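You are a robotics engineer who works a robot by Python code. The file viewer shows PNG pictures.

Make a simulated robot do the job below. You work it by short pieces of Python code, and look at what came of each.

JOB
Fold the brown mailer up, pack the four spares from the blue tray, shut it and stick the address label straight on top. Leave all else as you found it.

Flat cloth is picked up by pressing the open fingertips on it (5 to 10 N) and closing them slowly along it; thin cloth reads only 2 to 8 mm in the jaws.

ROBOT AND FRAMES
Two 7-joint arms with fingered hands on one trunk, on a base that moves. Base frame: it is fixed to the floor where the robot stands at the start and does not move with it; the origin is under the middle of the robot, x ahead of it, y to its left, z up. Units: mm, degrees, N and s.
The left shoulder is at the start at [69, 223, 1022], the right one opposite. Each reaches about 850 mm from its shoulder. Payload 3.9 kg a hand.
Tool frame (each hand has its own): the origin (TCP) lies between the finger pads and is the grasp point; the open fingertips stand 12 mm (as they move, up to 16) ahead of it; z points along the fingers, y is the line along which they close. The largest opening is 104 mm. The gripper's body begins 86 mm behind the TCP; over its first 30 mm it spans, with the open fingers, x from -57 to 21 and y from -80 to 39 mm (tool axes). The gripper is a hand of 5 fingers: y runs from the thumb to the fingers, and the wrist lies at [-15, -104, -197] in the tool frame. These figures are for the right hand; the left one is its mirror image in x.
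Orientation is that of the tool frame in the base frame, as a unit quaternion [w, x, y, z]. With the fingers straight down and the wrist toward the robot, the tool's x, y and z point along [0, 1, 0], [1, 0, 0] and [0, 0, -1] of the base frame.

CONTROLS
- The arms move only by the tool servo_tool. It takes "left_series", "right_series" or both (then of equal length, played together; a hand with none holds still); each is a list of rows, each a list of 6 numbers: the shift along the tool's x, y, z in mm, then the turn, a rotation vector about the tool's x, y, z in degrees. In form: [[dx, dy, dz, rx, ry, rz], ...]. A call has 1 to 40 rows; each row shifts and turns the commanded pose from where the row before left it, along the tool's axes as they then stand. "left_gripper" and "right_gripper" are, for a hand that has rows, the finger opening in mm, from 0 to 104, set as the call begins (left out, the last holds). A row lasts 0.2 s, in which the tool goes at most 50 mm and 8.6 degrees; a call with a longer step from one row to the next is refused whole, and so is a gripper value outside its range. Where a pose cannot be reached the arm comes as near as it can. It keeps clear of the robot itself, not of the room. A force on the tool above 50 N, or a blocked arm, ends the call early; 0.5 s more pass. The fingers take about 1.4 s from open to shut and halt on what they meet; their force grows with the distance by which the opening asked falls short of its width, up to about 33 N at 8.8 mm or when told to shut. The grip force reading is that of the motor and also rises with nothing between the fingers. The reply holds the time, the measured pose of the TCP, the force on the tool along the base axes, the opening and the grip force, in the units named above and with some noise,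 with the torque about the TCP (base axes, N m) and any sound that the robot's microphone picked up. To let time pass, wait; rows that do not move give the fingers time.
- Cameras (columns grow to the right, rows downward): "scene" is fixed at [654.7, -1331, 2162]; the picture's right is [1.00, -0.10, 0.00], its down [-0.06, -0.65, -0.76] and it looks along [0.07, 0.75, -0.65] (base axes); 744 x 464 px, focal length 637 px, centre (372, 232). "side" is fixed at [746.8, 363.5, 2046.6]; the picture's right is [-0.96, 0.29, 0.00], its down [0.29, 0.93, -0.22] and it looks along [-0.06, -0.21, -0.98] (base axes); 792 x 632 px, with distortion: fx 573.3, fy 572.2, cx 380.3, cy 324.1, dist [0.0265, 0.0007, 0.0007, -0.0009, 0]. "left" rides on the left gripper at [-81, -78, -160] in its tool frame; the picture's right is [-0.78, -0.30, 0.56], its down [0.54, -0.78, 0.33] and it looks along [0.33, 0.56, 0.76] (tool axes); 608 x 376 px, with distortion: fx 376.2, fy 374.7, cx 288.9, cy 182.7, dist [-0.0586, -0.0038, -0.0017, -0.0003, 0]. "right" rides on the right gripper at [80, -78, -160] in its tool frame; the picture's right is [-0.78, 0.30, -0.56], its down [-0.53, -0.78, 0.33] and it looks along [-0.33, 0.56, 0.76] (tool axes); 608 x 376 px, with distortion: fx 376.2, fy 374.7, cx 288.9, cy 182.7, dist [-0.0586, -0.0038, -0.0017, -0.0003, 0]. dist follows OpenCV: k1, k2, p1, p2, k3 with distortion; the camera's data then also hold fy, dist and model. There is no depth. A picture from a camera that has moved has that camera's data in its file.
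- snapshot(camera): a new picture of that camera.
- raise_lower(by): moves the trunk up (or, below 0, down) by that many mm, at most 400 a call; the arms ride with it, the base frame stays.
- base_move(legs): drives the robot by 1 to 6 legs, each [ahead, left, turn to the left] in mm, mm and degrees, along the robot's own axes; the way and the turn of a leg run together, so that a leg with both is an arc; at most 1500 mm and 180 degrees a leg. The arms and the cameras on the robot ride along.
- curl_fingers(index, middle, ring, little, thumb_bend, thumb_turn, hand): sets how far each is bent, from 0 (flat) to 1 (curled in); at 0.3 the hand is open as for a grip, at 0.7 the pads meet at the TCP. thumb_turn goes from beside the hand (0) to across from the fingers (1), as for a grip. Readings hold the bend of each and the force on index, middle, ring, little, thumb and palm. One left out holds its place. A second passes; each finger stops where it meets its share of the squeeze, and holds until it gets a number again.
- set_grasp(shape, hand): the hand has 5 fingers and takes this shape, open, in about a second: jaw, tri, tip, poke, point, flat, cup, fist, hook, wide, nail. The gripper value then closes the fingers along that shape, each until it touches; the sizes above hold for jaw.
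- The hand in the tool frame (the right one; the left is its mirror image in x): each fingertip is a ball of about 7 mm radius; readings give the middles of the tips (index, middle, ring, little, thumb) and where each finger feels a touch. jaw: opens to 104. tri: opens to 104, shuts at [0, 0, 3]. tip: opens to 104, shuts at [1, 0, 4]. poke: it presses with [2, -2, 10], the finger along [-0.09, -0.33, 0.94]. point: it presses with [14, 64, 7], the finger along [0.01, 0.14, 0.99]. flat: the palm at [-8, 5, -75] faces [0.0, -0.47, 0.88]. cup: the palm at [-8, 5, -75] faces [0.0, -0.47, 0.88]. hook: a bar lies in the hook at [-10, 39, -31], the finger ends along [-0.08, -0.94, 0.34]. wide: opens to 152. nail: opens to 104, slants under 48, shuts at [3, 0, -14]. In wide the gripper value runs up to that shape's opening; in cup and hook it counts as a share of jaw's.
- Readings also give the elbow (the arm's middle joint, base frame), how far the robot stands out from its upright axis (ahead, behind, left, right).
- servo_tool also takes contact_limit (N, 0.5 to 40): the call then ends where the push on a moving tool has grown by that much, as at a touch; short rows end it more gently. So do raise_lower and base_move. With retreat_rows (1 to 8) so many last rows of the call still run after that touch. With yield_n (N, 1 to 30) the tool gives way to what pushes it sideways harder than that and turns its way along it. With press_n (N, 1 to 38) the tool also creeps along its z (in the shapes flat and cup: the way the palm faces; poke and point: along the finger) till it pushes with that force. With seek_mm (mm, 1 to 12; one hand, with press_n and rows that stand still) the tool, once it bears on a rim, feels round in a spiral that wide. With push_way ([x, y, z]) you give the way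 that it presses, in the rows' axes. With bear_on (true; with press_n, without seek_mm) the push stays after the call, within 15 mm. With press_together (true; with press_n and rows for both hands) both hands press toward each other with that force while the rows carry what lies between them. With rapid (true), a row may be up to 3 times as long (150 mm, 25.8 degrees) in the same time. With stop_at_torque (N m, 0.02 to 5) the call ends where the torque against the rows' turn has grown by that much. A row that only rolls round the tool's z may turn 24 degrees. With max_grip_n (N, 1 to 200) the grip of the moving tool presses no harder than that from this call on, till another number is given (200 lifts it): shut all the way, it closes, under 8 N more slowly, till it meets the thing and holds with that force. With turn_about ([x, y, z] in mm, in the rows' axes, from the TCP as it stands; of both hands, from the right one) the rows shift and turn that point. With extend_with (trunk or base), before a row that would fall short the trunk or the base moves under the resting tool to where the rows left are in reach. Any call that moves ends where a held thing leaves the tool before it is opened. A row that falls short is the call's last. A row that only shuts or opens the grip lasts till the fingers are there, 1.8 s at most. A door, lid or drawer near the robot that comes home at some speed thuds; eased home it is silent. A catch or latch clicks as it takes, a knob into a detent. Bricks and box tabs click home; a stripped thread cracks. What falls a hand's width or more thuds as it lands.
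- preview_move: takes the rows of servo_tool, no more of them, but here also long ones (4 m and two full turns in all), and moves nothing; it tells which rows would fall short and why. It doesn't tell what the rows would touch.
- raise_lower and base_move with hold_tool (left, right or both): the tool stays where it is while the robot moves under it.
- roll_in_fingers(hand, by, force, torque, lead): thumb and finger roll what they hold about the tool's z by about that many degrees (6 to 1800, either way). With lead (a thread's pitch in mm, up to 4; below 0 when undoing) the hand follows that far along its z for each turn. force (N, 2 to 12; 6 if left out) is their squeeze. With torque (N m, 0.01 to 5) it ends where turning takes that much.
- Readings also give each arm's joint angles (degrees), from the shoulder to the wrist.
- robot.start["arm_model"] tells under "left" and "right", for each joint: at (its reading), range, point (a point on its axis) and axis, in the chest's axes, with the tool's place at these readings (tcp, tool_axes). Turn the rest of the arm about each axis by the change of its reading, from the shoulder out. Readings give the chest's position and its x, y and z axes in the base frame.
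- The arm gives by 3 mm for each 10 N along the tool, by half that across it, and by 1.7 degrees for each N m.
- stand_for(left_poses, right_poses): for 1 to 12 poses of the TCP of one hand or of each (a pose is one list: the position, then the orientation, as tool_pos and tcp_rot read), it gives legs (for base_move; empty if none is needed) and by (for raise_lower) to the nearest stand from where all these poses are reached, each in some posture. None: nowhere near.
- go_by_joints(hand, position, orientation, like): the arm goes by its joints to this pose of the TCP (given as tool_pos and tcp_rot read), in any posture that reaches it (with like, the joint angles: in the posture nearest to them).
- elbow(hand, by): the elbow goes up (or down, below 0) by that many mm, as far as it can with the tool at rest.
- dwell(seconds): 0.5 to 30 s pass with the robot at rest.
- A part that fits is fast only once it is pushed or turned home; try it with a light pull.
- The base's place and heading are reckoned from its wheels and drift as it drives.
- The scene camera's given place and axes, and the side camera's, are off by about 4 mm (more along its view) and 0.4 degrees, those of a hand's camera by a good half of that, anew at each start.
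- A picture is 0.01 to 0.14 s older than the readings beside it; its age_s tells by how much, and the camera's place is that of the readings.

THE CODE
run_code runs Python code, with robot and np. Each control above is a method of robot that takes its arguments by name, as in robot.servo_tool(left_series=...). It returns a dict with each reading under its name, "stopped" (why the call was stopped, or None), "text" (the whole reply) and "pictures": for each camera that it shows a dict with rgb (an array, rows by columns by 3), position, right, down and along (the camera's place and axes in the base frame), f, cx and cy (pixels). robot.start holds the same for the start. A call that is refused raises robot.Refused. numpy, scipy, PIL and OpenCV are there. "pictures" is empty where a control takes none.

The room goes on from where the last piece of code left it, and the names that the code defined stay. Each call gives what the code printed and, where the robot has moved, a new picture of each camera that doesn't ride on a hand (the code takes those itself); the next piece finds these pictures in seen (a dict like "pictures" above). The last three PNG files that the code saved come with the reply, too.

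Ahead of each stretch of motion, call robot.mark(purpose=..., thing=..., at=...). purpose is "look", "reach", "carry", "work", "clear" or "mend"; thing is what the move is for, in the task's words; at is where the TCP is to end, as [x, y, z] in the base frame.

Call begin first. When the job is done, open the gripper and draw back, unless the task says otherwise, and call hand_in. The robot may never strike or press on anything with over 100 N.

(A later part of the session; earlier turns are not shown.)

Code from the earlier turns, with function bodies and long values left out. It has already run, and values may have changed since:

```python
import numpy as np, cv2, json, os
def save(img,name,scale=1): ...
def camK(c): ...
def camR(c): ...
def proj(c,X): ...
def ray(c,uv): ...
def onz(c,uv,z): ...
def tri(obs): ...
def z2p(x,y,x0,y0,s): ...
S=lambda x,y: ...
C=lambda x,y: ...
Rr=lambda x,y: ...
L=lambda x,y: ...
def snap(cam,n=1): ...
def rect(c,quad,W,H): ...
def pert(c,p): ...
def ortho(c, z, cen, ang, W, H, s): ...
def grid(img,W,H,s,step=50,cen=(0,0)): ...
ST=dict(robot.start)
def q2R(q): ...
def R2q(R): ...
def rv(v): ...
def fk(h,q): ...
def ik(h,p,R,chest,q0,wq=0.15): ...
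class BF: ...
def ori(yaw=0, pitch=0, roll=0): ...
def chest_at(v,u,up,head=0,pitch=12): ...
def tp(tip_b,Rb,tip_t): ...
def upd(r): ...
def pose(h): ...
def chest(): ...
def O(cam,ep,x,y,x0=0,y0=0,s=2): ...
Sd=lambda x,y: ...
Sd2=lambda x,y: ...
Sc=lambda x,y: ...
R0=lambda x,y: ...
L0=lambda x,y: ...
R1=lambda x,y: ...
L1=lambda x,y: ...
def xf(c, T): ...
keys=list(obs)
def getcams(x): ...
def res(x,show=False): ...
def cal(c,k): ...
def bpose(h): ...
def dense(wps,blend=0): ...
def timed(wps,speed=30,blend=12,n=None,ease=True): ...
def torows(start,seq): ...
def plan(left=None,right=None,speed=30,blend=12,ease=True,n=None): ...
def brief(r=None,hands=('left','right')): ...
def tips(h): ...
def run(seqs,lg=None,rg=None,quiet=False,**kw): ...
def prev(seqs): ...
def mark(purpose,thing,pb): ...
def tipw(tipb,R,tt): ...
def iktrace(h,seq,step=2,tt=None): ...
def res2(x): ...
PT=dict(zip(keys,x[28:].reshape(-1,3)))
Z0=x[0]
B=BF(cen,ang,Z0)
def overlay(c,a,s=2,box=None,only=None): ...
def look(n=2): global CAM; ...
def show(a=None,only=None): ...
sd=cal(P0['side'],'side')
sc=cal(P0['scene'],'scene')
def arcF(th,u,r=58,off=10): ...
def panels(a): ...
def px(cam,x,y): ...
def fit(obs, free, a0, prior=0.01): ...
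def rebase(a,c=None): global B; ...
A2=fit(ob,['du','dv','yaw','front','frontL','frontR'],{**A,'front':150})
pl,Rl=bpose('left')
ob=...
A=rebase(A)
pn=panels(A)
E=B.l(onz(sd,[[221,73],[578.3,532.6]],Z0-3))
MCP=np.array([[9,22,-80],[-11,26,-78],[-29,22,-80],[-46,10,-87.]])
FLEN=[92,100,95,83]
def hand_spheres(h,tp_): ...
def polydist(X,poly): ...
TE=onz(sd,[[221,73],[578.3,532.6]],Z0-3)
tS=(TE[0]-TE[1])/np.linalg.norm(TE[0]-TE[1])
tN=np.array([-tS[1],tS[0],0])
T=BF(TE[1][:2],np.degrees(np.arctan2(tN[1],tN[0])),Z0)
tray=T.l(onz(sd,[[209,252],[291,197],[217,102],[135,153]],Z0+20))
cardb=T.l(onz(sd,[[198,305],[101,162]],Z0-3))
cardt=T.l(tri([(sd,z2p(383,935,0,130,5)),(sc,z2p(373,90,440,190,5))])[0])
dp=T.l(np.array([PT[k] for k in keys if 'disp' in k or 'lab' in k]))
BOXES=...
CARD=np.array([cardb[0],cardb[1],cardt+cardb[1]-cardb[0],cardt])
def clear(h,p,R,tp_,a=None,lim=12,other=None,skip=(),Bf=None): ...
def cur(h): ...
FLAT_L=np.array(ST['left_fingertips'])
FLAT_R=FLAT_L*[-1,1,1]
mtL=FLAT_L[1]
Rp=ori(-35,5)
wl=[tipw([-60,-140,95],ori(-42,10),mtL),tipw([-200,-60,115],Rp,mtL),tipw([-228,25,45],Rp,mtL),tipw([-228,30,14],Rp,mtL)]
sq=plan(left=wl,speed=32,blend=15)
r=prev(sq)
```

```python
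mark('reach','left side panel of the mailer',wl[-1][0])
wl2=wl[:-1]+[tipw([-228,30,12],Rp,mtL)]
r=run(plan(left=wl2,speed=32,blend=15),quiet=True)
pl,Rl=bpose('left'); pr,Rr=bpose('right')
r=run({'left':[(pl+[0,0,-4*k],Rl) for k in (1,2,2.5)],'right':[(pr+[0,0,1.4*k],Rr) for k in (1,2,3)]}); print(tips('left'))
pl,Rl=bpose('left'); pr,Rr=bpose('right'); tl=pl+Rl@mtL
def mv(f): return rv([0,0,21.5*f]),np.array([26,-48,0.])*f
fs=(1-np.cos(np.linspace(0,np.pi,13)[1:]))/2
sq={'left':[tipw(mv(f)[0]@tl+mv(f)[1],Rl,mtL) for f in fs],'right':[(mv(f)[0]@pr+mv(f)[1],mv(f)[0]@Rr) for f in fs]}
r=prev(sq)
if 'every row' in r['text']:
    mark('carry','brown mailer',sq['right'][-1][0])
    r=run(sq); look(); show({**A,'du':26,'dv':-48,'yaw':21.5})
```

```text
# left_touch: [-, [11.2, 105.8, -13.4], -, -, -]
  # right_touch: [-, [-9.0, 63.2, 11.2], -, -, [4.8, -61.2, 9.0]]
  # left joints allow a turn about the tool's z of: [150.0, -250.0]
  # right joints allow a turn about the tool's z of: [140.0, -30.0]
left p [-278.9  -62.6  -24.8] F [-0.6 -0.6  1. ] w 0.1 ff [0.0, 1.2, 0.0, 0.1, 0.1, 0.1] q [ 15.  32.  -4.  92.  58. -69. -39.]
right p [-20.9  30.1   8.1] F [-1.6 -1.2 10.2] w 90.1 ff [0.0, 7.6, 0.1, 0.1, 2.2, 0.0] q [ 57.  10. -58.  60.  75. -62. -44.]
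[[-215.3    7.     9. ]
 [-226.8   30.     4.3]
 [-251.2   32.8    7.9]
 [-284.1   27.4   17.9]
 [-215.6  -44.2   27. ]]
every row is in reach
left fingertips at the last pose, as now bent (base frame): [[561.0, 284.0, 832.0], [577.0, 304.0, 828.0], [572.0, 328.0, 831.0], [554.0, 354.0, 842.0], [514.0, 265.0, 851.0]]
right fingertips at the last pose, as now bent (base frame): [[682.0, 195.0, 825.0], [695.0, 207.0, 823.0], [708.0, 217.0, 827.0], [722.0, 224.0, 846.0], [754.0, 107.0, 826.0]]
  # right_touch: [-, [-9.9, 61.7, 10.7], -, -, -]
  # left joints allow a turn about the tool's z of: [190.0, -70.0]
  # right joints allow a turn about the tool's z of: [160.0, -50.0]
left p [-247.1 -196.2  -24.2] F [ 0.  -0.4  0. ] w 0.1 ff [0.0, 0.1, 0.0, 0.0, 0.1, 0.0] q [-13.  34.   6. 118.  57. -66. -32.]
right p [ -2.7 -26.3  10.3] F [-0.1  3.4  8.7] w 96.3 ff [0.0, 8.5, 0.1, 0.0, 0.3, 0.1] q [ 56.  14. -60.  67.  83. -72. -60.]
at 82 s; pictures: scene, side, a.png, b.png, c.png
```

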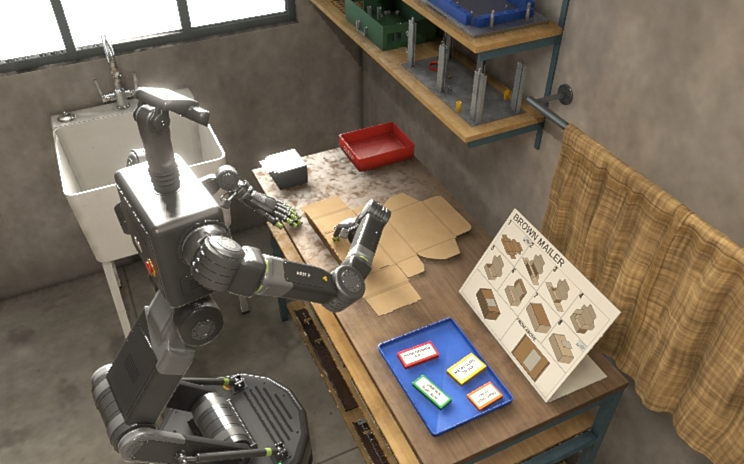

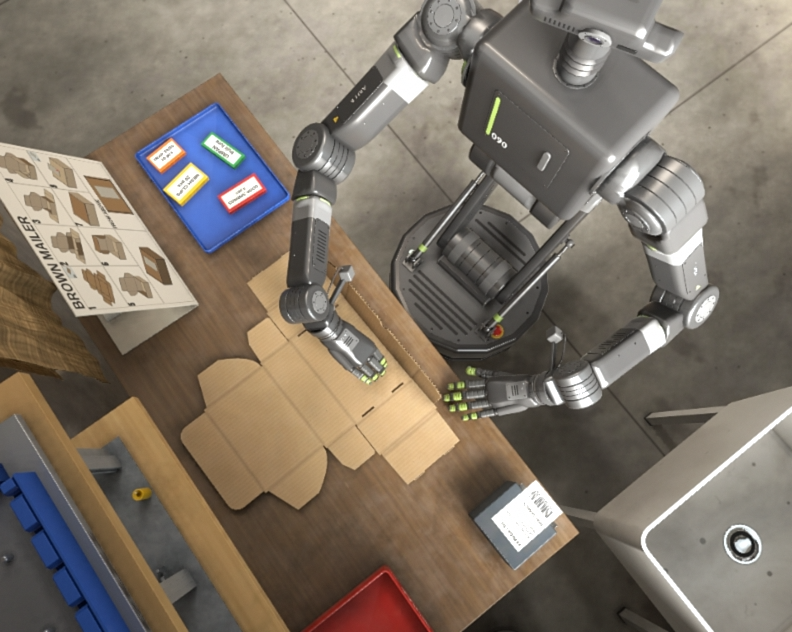

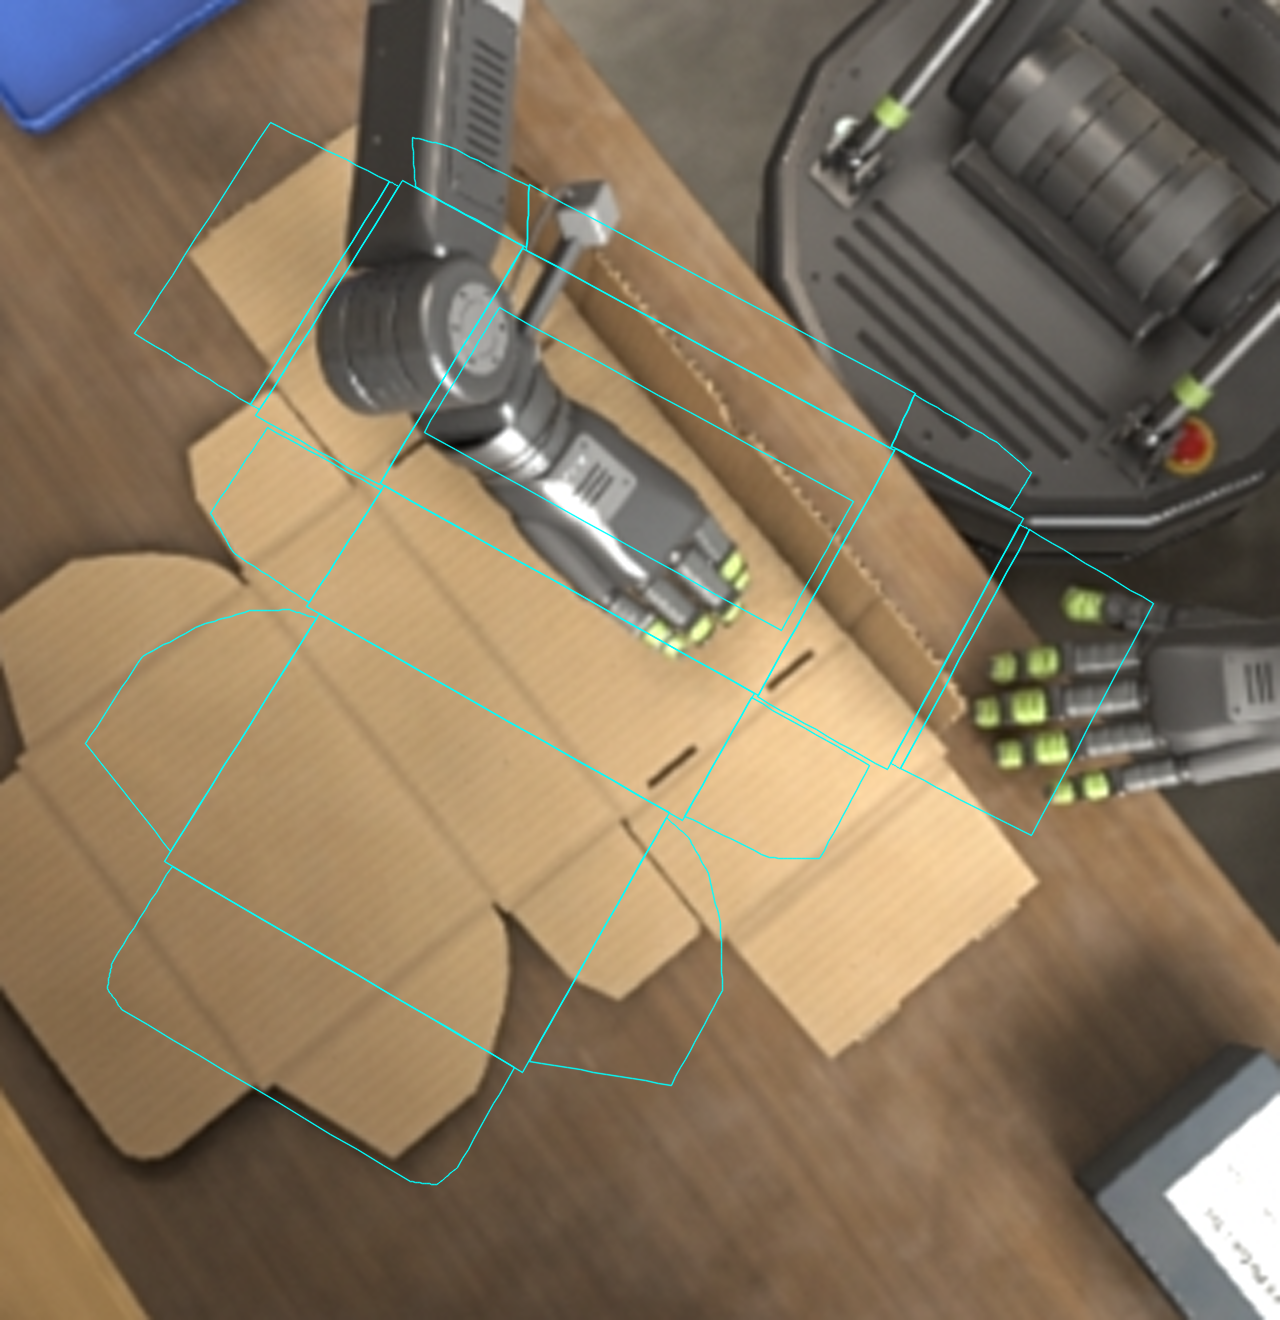

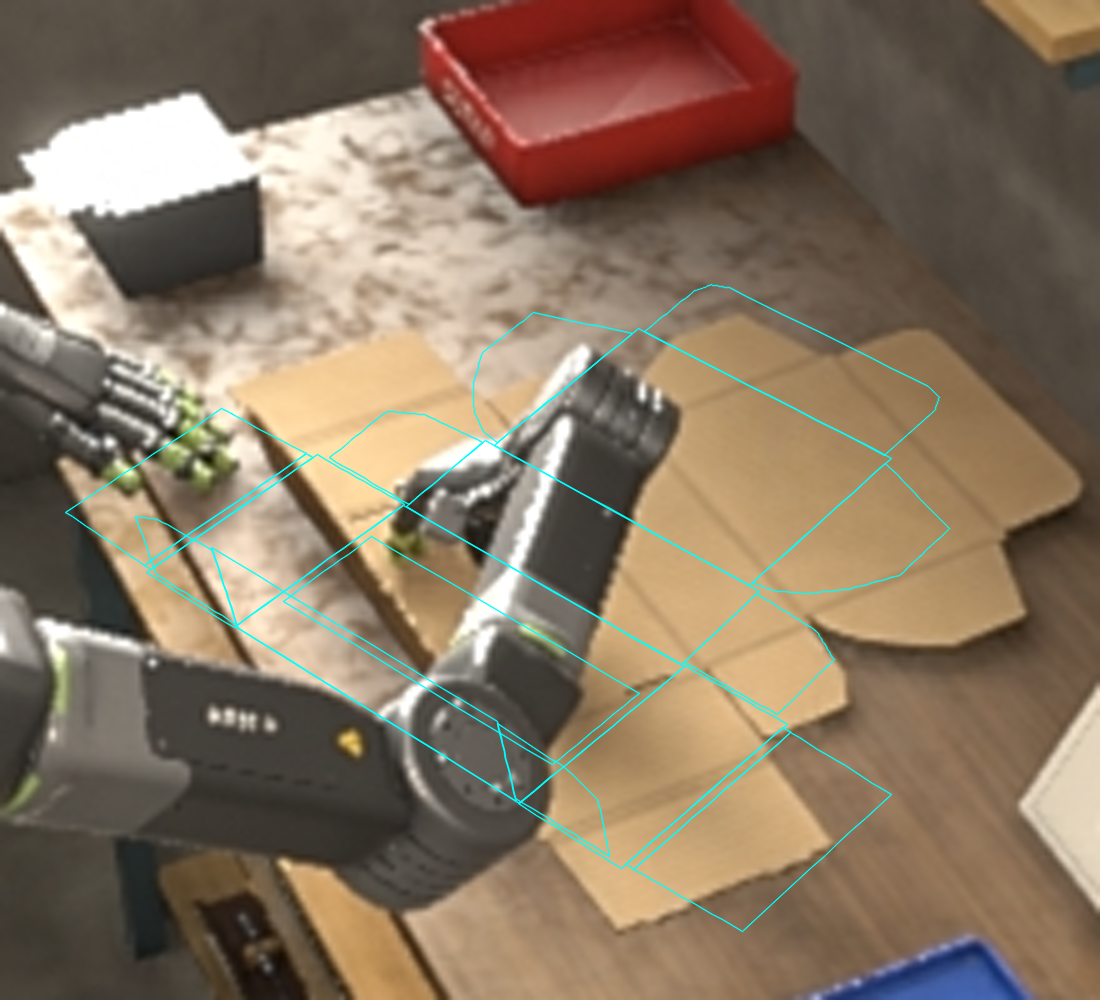

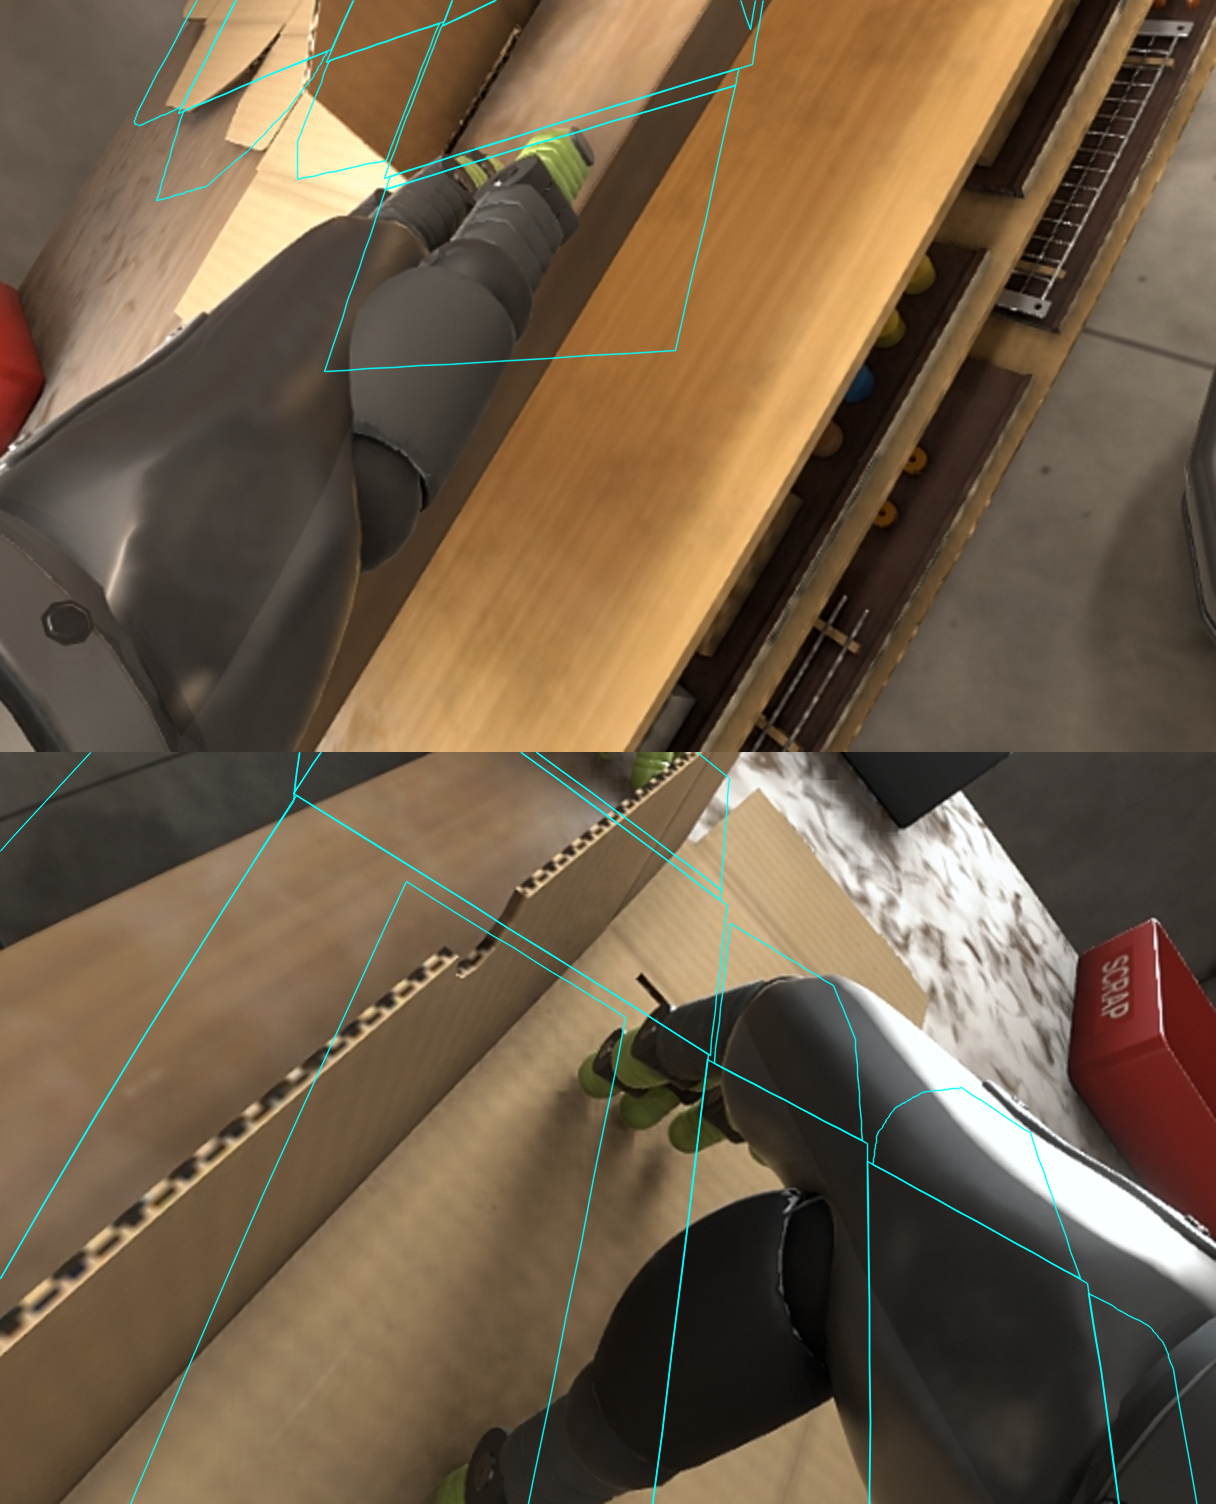

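```python
JAW_R=np.array([[6,59,3],[-11,59,4],[-28,60,0],[-43,57,-19],[0,-60,2.]]); SHUT_R=np.array([[6,7,4],[-11,7,4],[-27,8,0],[-42,10,-12],[0,-8,3.]])
def jaw(h,w): 
    t=SHUT_R+(JAW_R-SHUT_R)*w/104; return t*([1,1,1] if h=='right' else [-1,1,1])
Rt,tt_=rv([0,0,21.5]),np.array([26,-48,0.])
def tgt(w): return (Rt@w[0]+tt_,Rt@w[1])
Rw=ori(-48,17)
wl=[tipw([-225,-110,40],ori(-35,8),mtL),tipw([-260,0,60],ori(-30,12),mtL),tgt(tipw([-222,238,30],Rw,mtL))]
Rg=ori(0,12)
wr=[(bpose('right')[0]+[0,8,45],bpose('right')[1]),([-15,-35,112],ori(62,0)),([-40,-100,112],ori(8,10)),([-40,-97,90],Rg),([-40,-88,49],Rg)]
sq=plan(left=wl,right=wr,speed=34,blend=12); r=prev(sq)
for (p,R),(p2,R2) in zip(sq['left'],sq['right']):
    print(np.round(p+R@mtL),clear('left',p,R,FLAT_L,A,other=('right',p2,R2,jaw('right',60))),np.round(p2),clear('right',p2,R2,jaw('right',60),A))
print(clear('left',*sq['left'][-1],FLAT_L,{**A,'du':26,'dv':-48,'yaw':21.5},lim=40))
iktrace('right',sq['right']+[tgt(sq['right'][-1])],5)
```

```text
every row is in reach
left fingertips at the last pose, as now bent (base frame): [[717.0, 424.0, 856.0], [730.0, 445.0, 854.0], [722.0, 468.0, 855.0], [699.0, 492.0, 860.0], [671.0, 398.0, 865.0]]
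right fingertips at the last pose, as now bent (base frame): [[702.0, 192.0, 875.0], [709.0, 176.0, 874.0], [716.0, 161.0, 878.0], [715.0, 145.0, 897.0], [597.0, 140.0, 852.0]]
[-200. -105.    8.] {'middle_tip/table': 4, 'ring_tip/table': 8, 'index_tip/table': 9} [ -3. -24.  21.] {'middle_tip/base': 9, 'thumb_tip/base': 9, 'index_tip/base': 10}
[-207. -106.   17.] {} [ -3. -20.  44.] {}
[-216. -107.   28.] {} [ -4. -20.  61.] {}
[-223. -105.   37.] {} [ -6. -23.  70.] {}
[-229.  -96.   42.] {} [ -8. -25.  78.] {}
[-233.  -84.   45.] {} [-10. -28.  87.] {}
[-237.  -71.   47.] {} [-11. -30.  96.] {}
[-242.  -58.   49.] {} [-13. -33. 104.] {}
[-246.  -45.   52.] {} [-15. -36. 111.] {}
[-250.  -32.   54.] {} [-18. -43. 112.] {}
[-254.  -19.   56.] {} [-21. -51. 112.] {}
[-258.   -6.   58.] {} [-24. -58. 112.] {}
[-260.    6.   57.] {} [-27. -66. 112.] {}
[-261.   19.   54.] {} [-30. -74. 112.] {}
[-263.   31.   50.] {} [-33. -81. 112.] {}
[-264.   43.   46.] {} [-36. -89. 112.] {}
[-265.   55.   42.] {} [-39. -96. 112.] {}
[-266.   67.   38.] {} [-40. -99. 103.] {}
[-267.   79.   34.] {} [-40. -95.  82.] {}
[-267.   88.   31.] {'flange/disp': 11} [-40. -90.  60.] {}
[-268.   92.   30.] {'flange/disp': 9} [-40. -88.  49.] {}
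{'flange/disp': 9, 'wrist/disp': 12, 'palm/disp': 19, 'middle_tip/table': 26, 'ring_tip/table': 27, 'index_tip/table': 28}
[ -3. -24.  21.] [ 60.  15. -65.  67.  88. -70. -59.] 0 elb [ 322. -189.  221.] wr [ 99.  16. 216.]
[-10. -28.  87.] [ 64.  22. -67.  86.  76. -63. -20.] 0 elb [ 356. -183.  245.] wr [ 98. -30. 283.]
[-21. -51. 112.] [ 64.  23. -71. 104.  46. -70.  32.] 0 elb [ 361. -185.  245.] wr [  72. -116.  305.]
[-36. -89. 112.] [ 70.  15. -86. 113.  26. -91.  81.] 0 elb [ 315. -167.  266.] wr [  16. -211.  292.]
[-40. -88.  49.] [  62.    8.  -91.  103.   12. -100.   96.] 0 elb [ 275. -186.  221.] wr [ -25. -231.  220.]
[  21. -145.   49.] [ 53.  27. -88. 126.   5. -88.  79.] 0 elb [ 385. -222.  196.] wr [  87. -272.  220.]
at 84 s; pictures: scene, side
```

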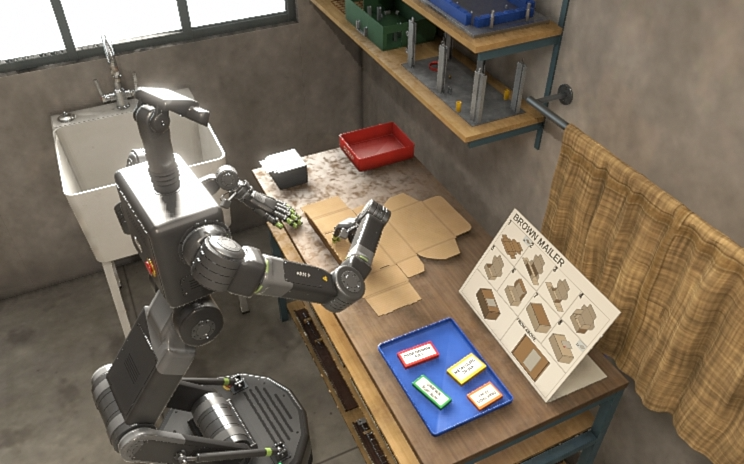

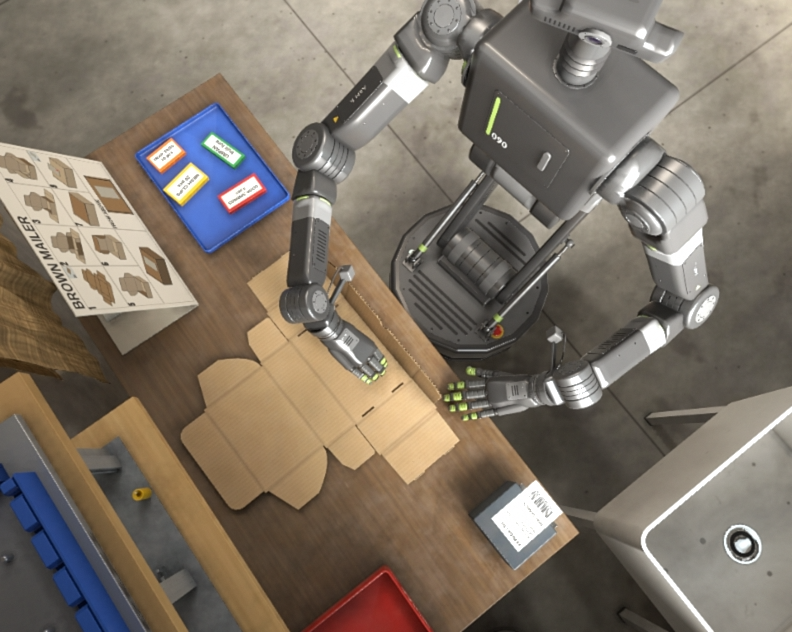

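```python
tt_=np.array([58,-48,0.]); Rw=ori(-46,15)
wl=[tipw([-225,-110,45],ori(-35,8),mtL),tipw([-245,0,70],ori(-30,12),mtL),tgt(tipw([-220,240,50],Rw,mtL))]
sq=plan(left=wl,right=wr,speed=34,blend=12)
print(clear('left',*sq['left'][-1],FLAT_L,{**A,'du':58,'dv':-48,'yaw':21.5},lim=50))
mark('mend','front wall of the mailer',wr[-1][0])
r=run(sq,rg=60)
r=upd(robot.servo_tool(right_series=[[0]*6],right_gripper=0,max_grip_n=18)); brief(r,['right']); print(tips('right'))
look(); show(A,['front','base'])
```

```text
{'index_tip/wingL': 45, 'middle_tip/table': 46, 'ring_tip/table': 47, 'middle_tip/wingL': 48, 'index_tip/table': 49}
  # left joints allow a turn about the tool's z of: [150.0, -80.0]
  # right joints allow a turn about the tool's z of: [30.0, -250.0]
left p [-265.8    0.9    1.8] F [-0.3  0.2 -0.3] w 0.1 ff [0.0, 0.0, 0.0, 0.0, 0.0, 0.0] q [ 18.  26.  -4.  89.  52. -59. -32.]
right p [-37.1 -89.6  42.9] F [-0.1  0.1 -0.1] w 59.1 ff [0.0, 0.1, 0.0, 0.0, 0.0, 0.1] q [  43.    5.  -73.  103.   -6. -101.   75.]
  # left_mean force: [-0.05, -0.06, -0.03]
  # right_mean force: [0.21, -0.13, -0.06]
  # right_touch: [[10.1, -0.9, 3.6], [-10.3, -2.9, 3.3], [-27.2, -4.6, 0.2], -, [2.3, -5.1, 1.8]]
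  # right joints allow a turn about the tool's z of: [30.0, -250.0]
right p [-36.9 -89.4  43.1] F [0.8 0.8 0.1] w 0.2 ff [14.0, 2.3, 1.6, 0.0, 17.6, 0.0] q [  43.    5.  -73.  104.   -6. -101.   75.]
[[-47.  -86.3  39.7]
 [-26.7 -85.3  41.4]
 [-10.4 -88.4  44.4]
 [  5.6 -89.4  56.5]
 [-38.5 -98.6  38.2]]
at 93 s; pictures: scene, side, a.png, b.png, c.png
```

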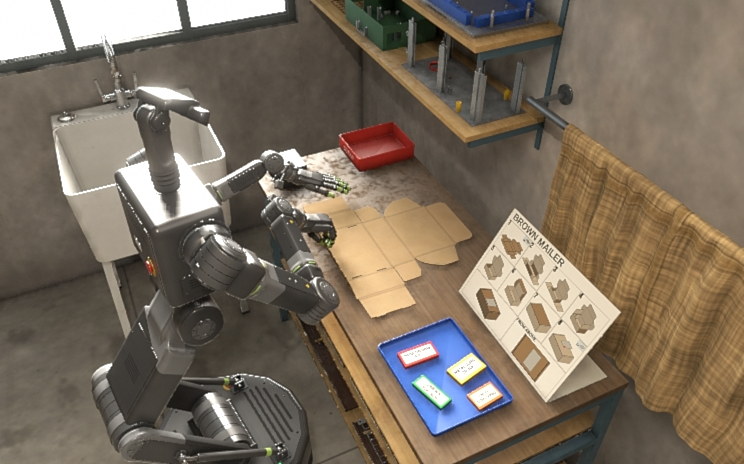

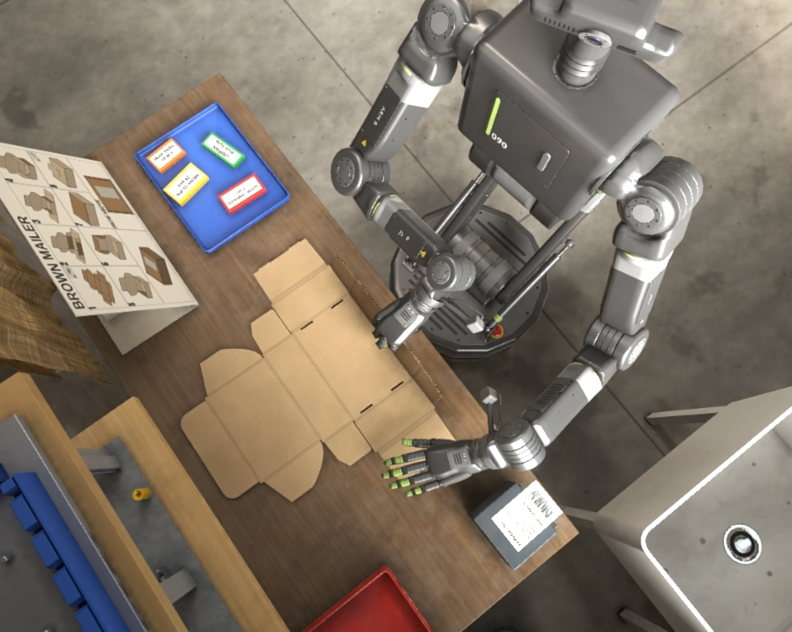

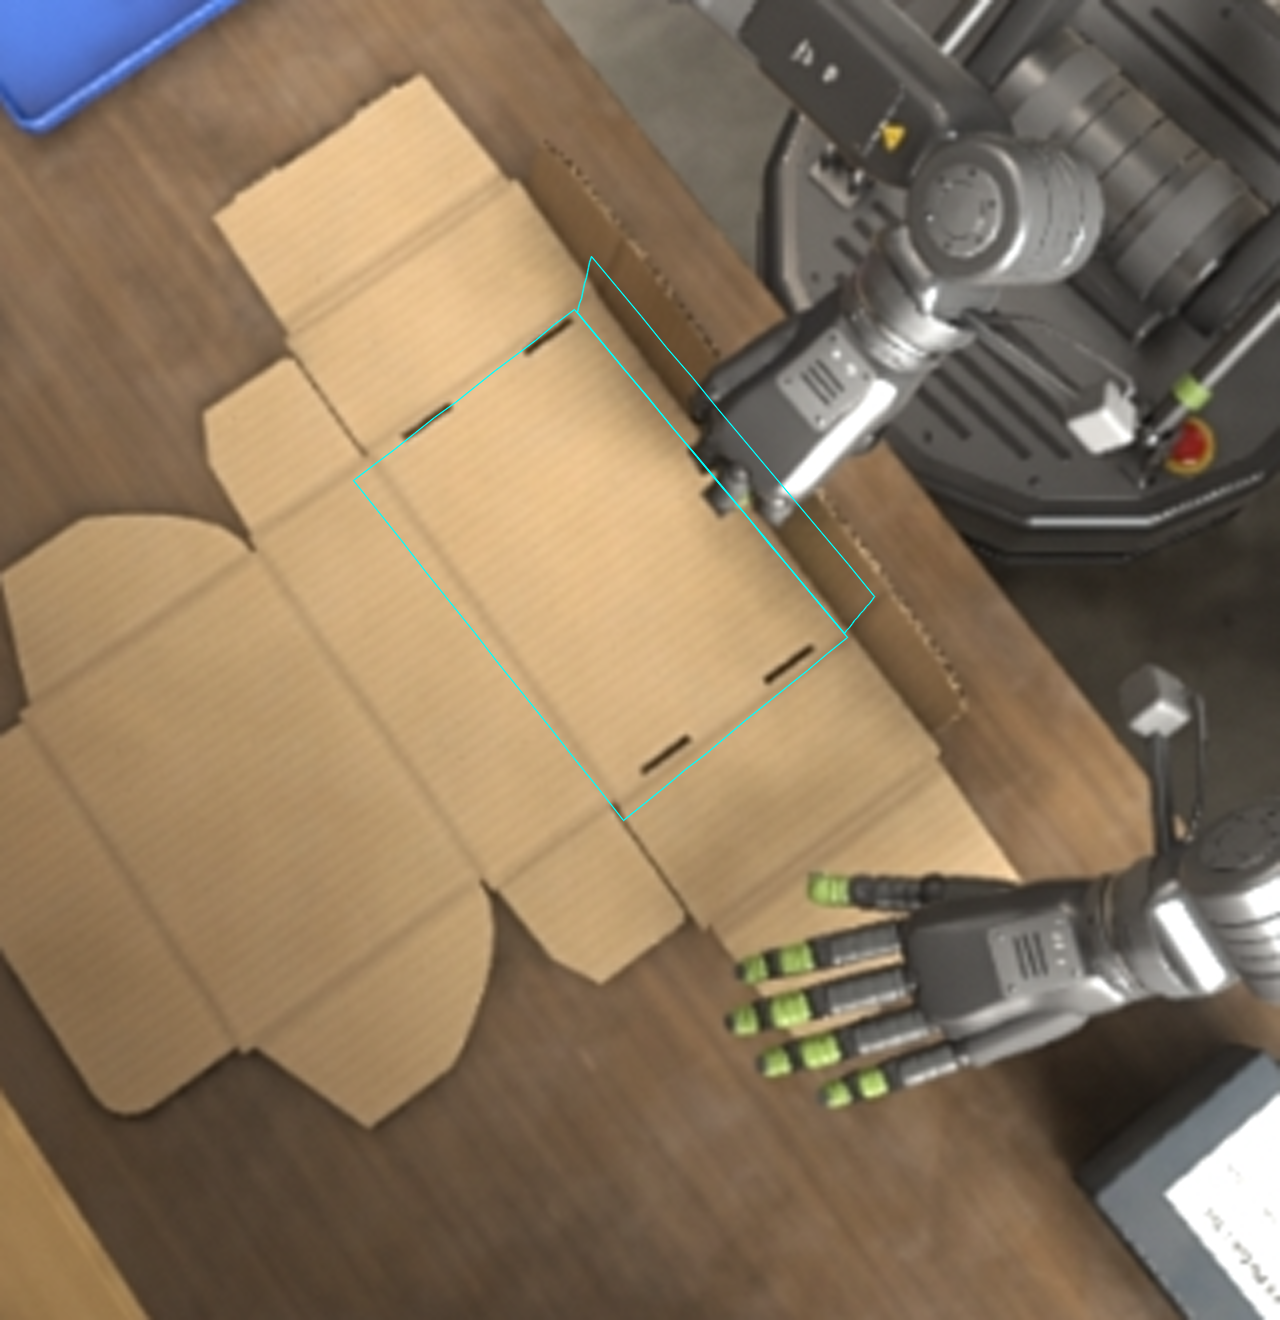

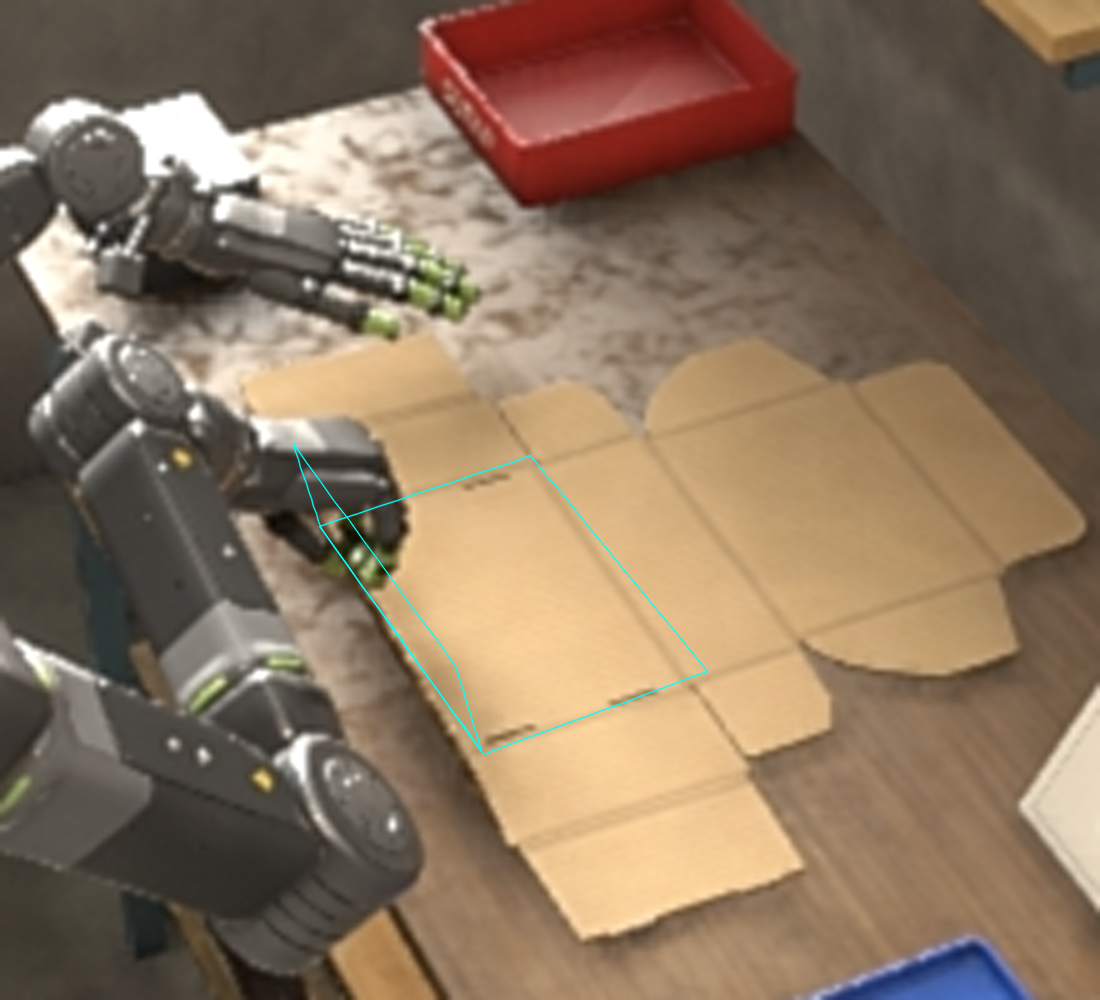

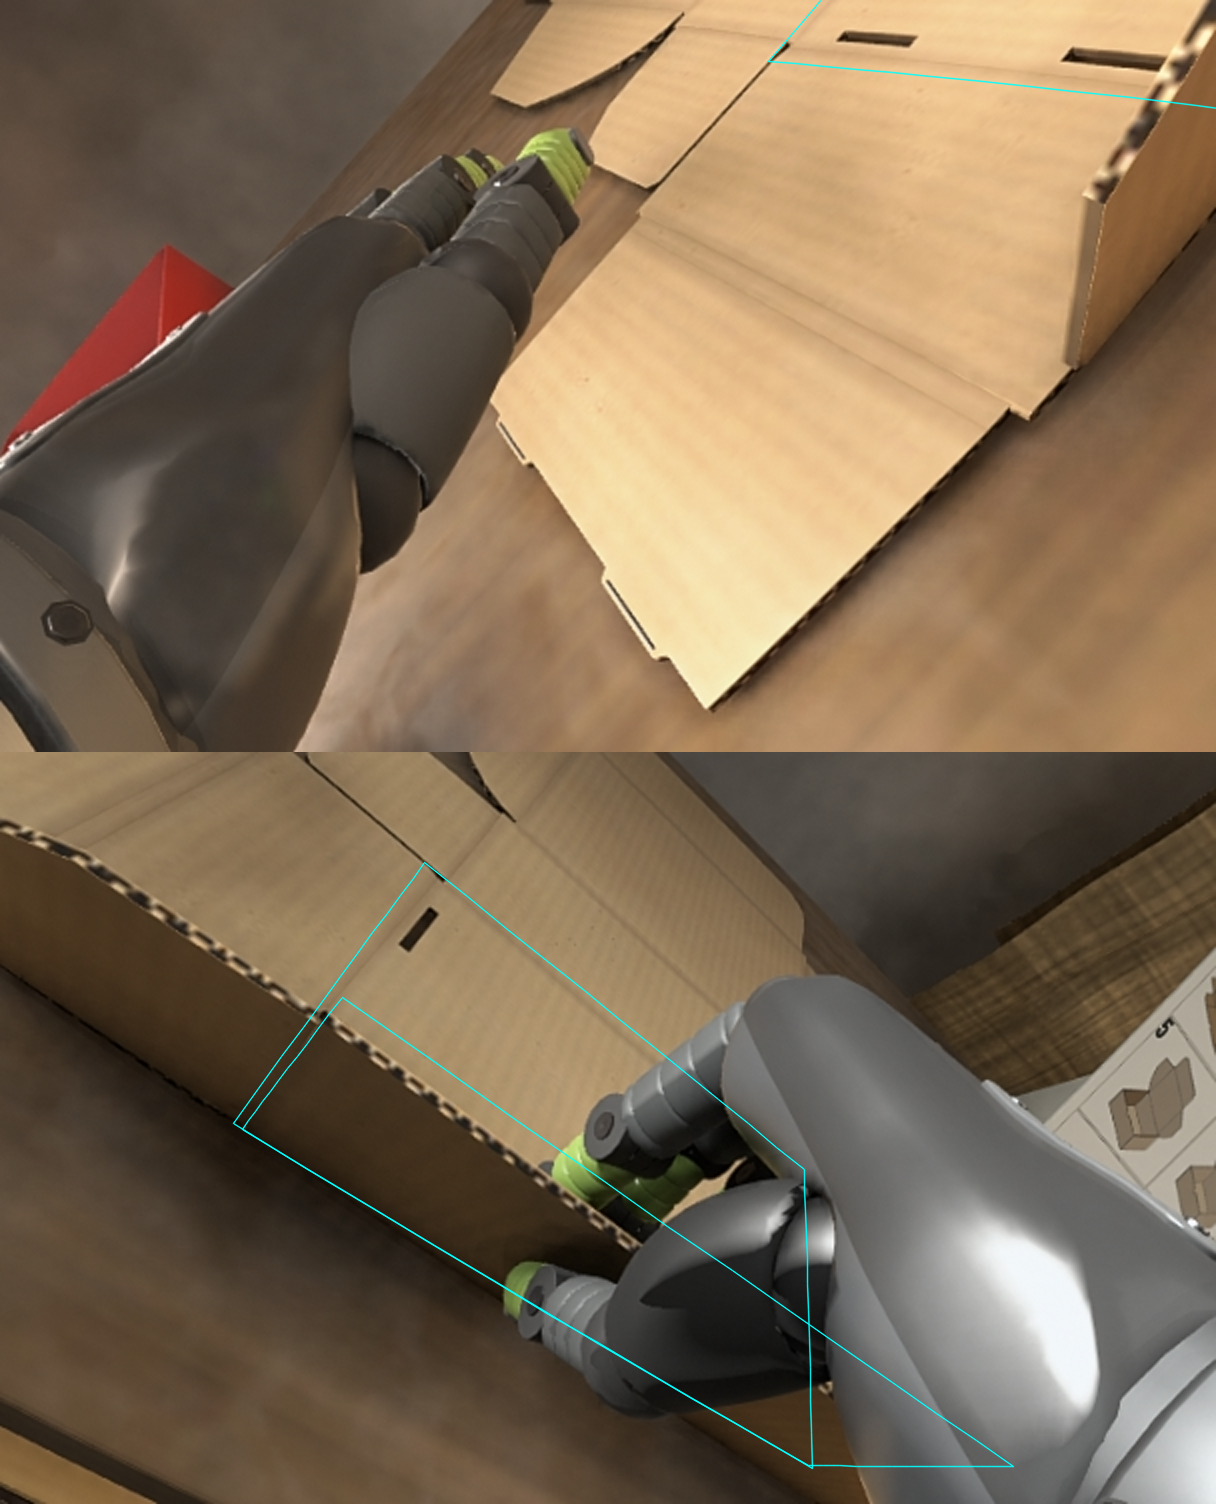

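```python
ob=[('side','base',3,616,805),('side','inR',2,213,216),('side','inR',1,421,73),('side','base',2,366,453),('scene','inR',1,583,938),('scene','inR',2,804,866),('scene','base',2,694,686),('left','inL',1,709,709),('left','base',3,788,45),('right','base',3,443,880)]
A1=fit(ob,['du','dv','yaw'],A)
pr,Rr=bpose('right'); c0=np.array([A1['du'],A1['dv'],0]); dy=21.5-A1['yaw']
fs=(1-np.cos(np.linspace(0,np.pi,13)[1:]))/2
sq={'right':[(rv([0,0,dy*f])@(pr-c0)+c0+(tt_-c0)*f+[0,0,1.5*np.sin(np.pi*f)],rv([0,0,dy*f])@Rr) for f in fs]}
r=prev(sq)
if 'every row' in r['text']:
    mark('carry','brown mailer',sq['right'][-1][0])
    r=run(sq); look(); show({**A,'du':58,'dv':-48,'yaw':21.5})
```

```text
{'front': 78.8, 'du': 3.3, 'dv': -9.0, 'yaw': -3.3, 'back': 6.0, 'lid': -1.9, 'frontL': 0, 'frontR': 0}
res [0.4 0.5 1.4 0.6 1.2 0.2 0.8 1.4 0.8 2.6]
every row is in reach
right fingertips at the last pose, as now bent (base frame): [[636.0, 69.0, 862.0], [651.0, 55.0, 863.0], [662.0, 42.0, 866.0], [673.0, 31.0, 878.0], [633.0, 55.0, 860.0]]
  # right_touch: [[6.4, -1.1, 3.9], [-10.4, -2.0, 4.2], [-26.8, -1.9, -0.1], -, [1.2, -4.6, 1.5]]
  # right joints allow a turn about the tool's z of: [70.0, -270.0]
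right p [  54.7 -139.2   41.4] F [-0.1  1.2  0.2] w 0.2 ff [11.8, 3.4, 1.8, 0.0, 16.7, 0.0] q [ 41.  33. -76. 129.   3. -82.  64.]
at 95 s; pictures: scene, side, a.png, b.png, c.png
```

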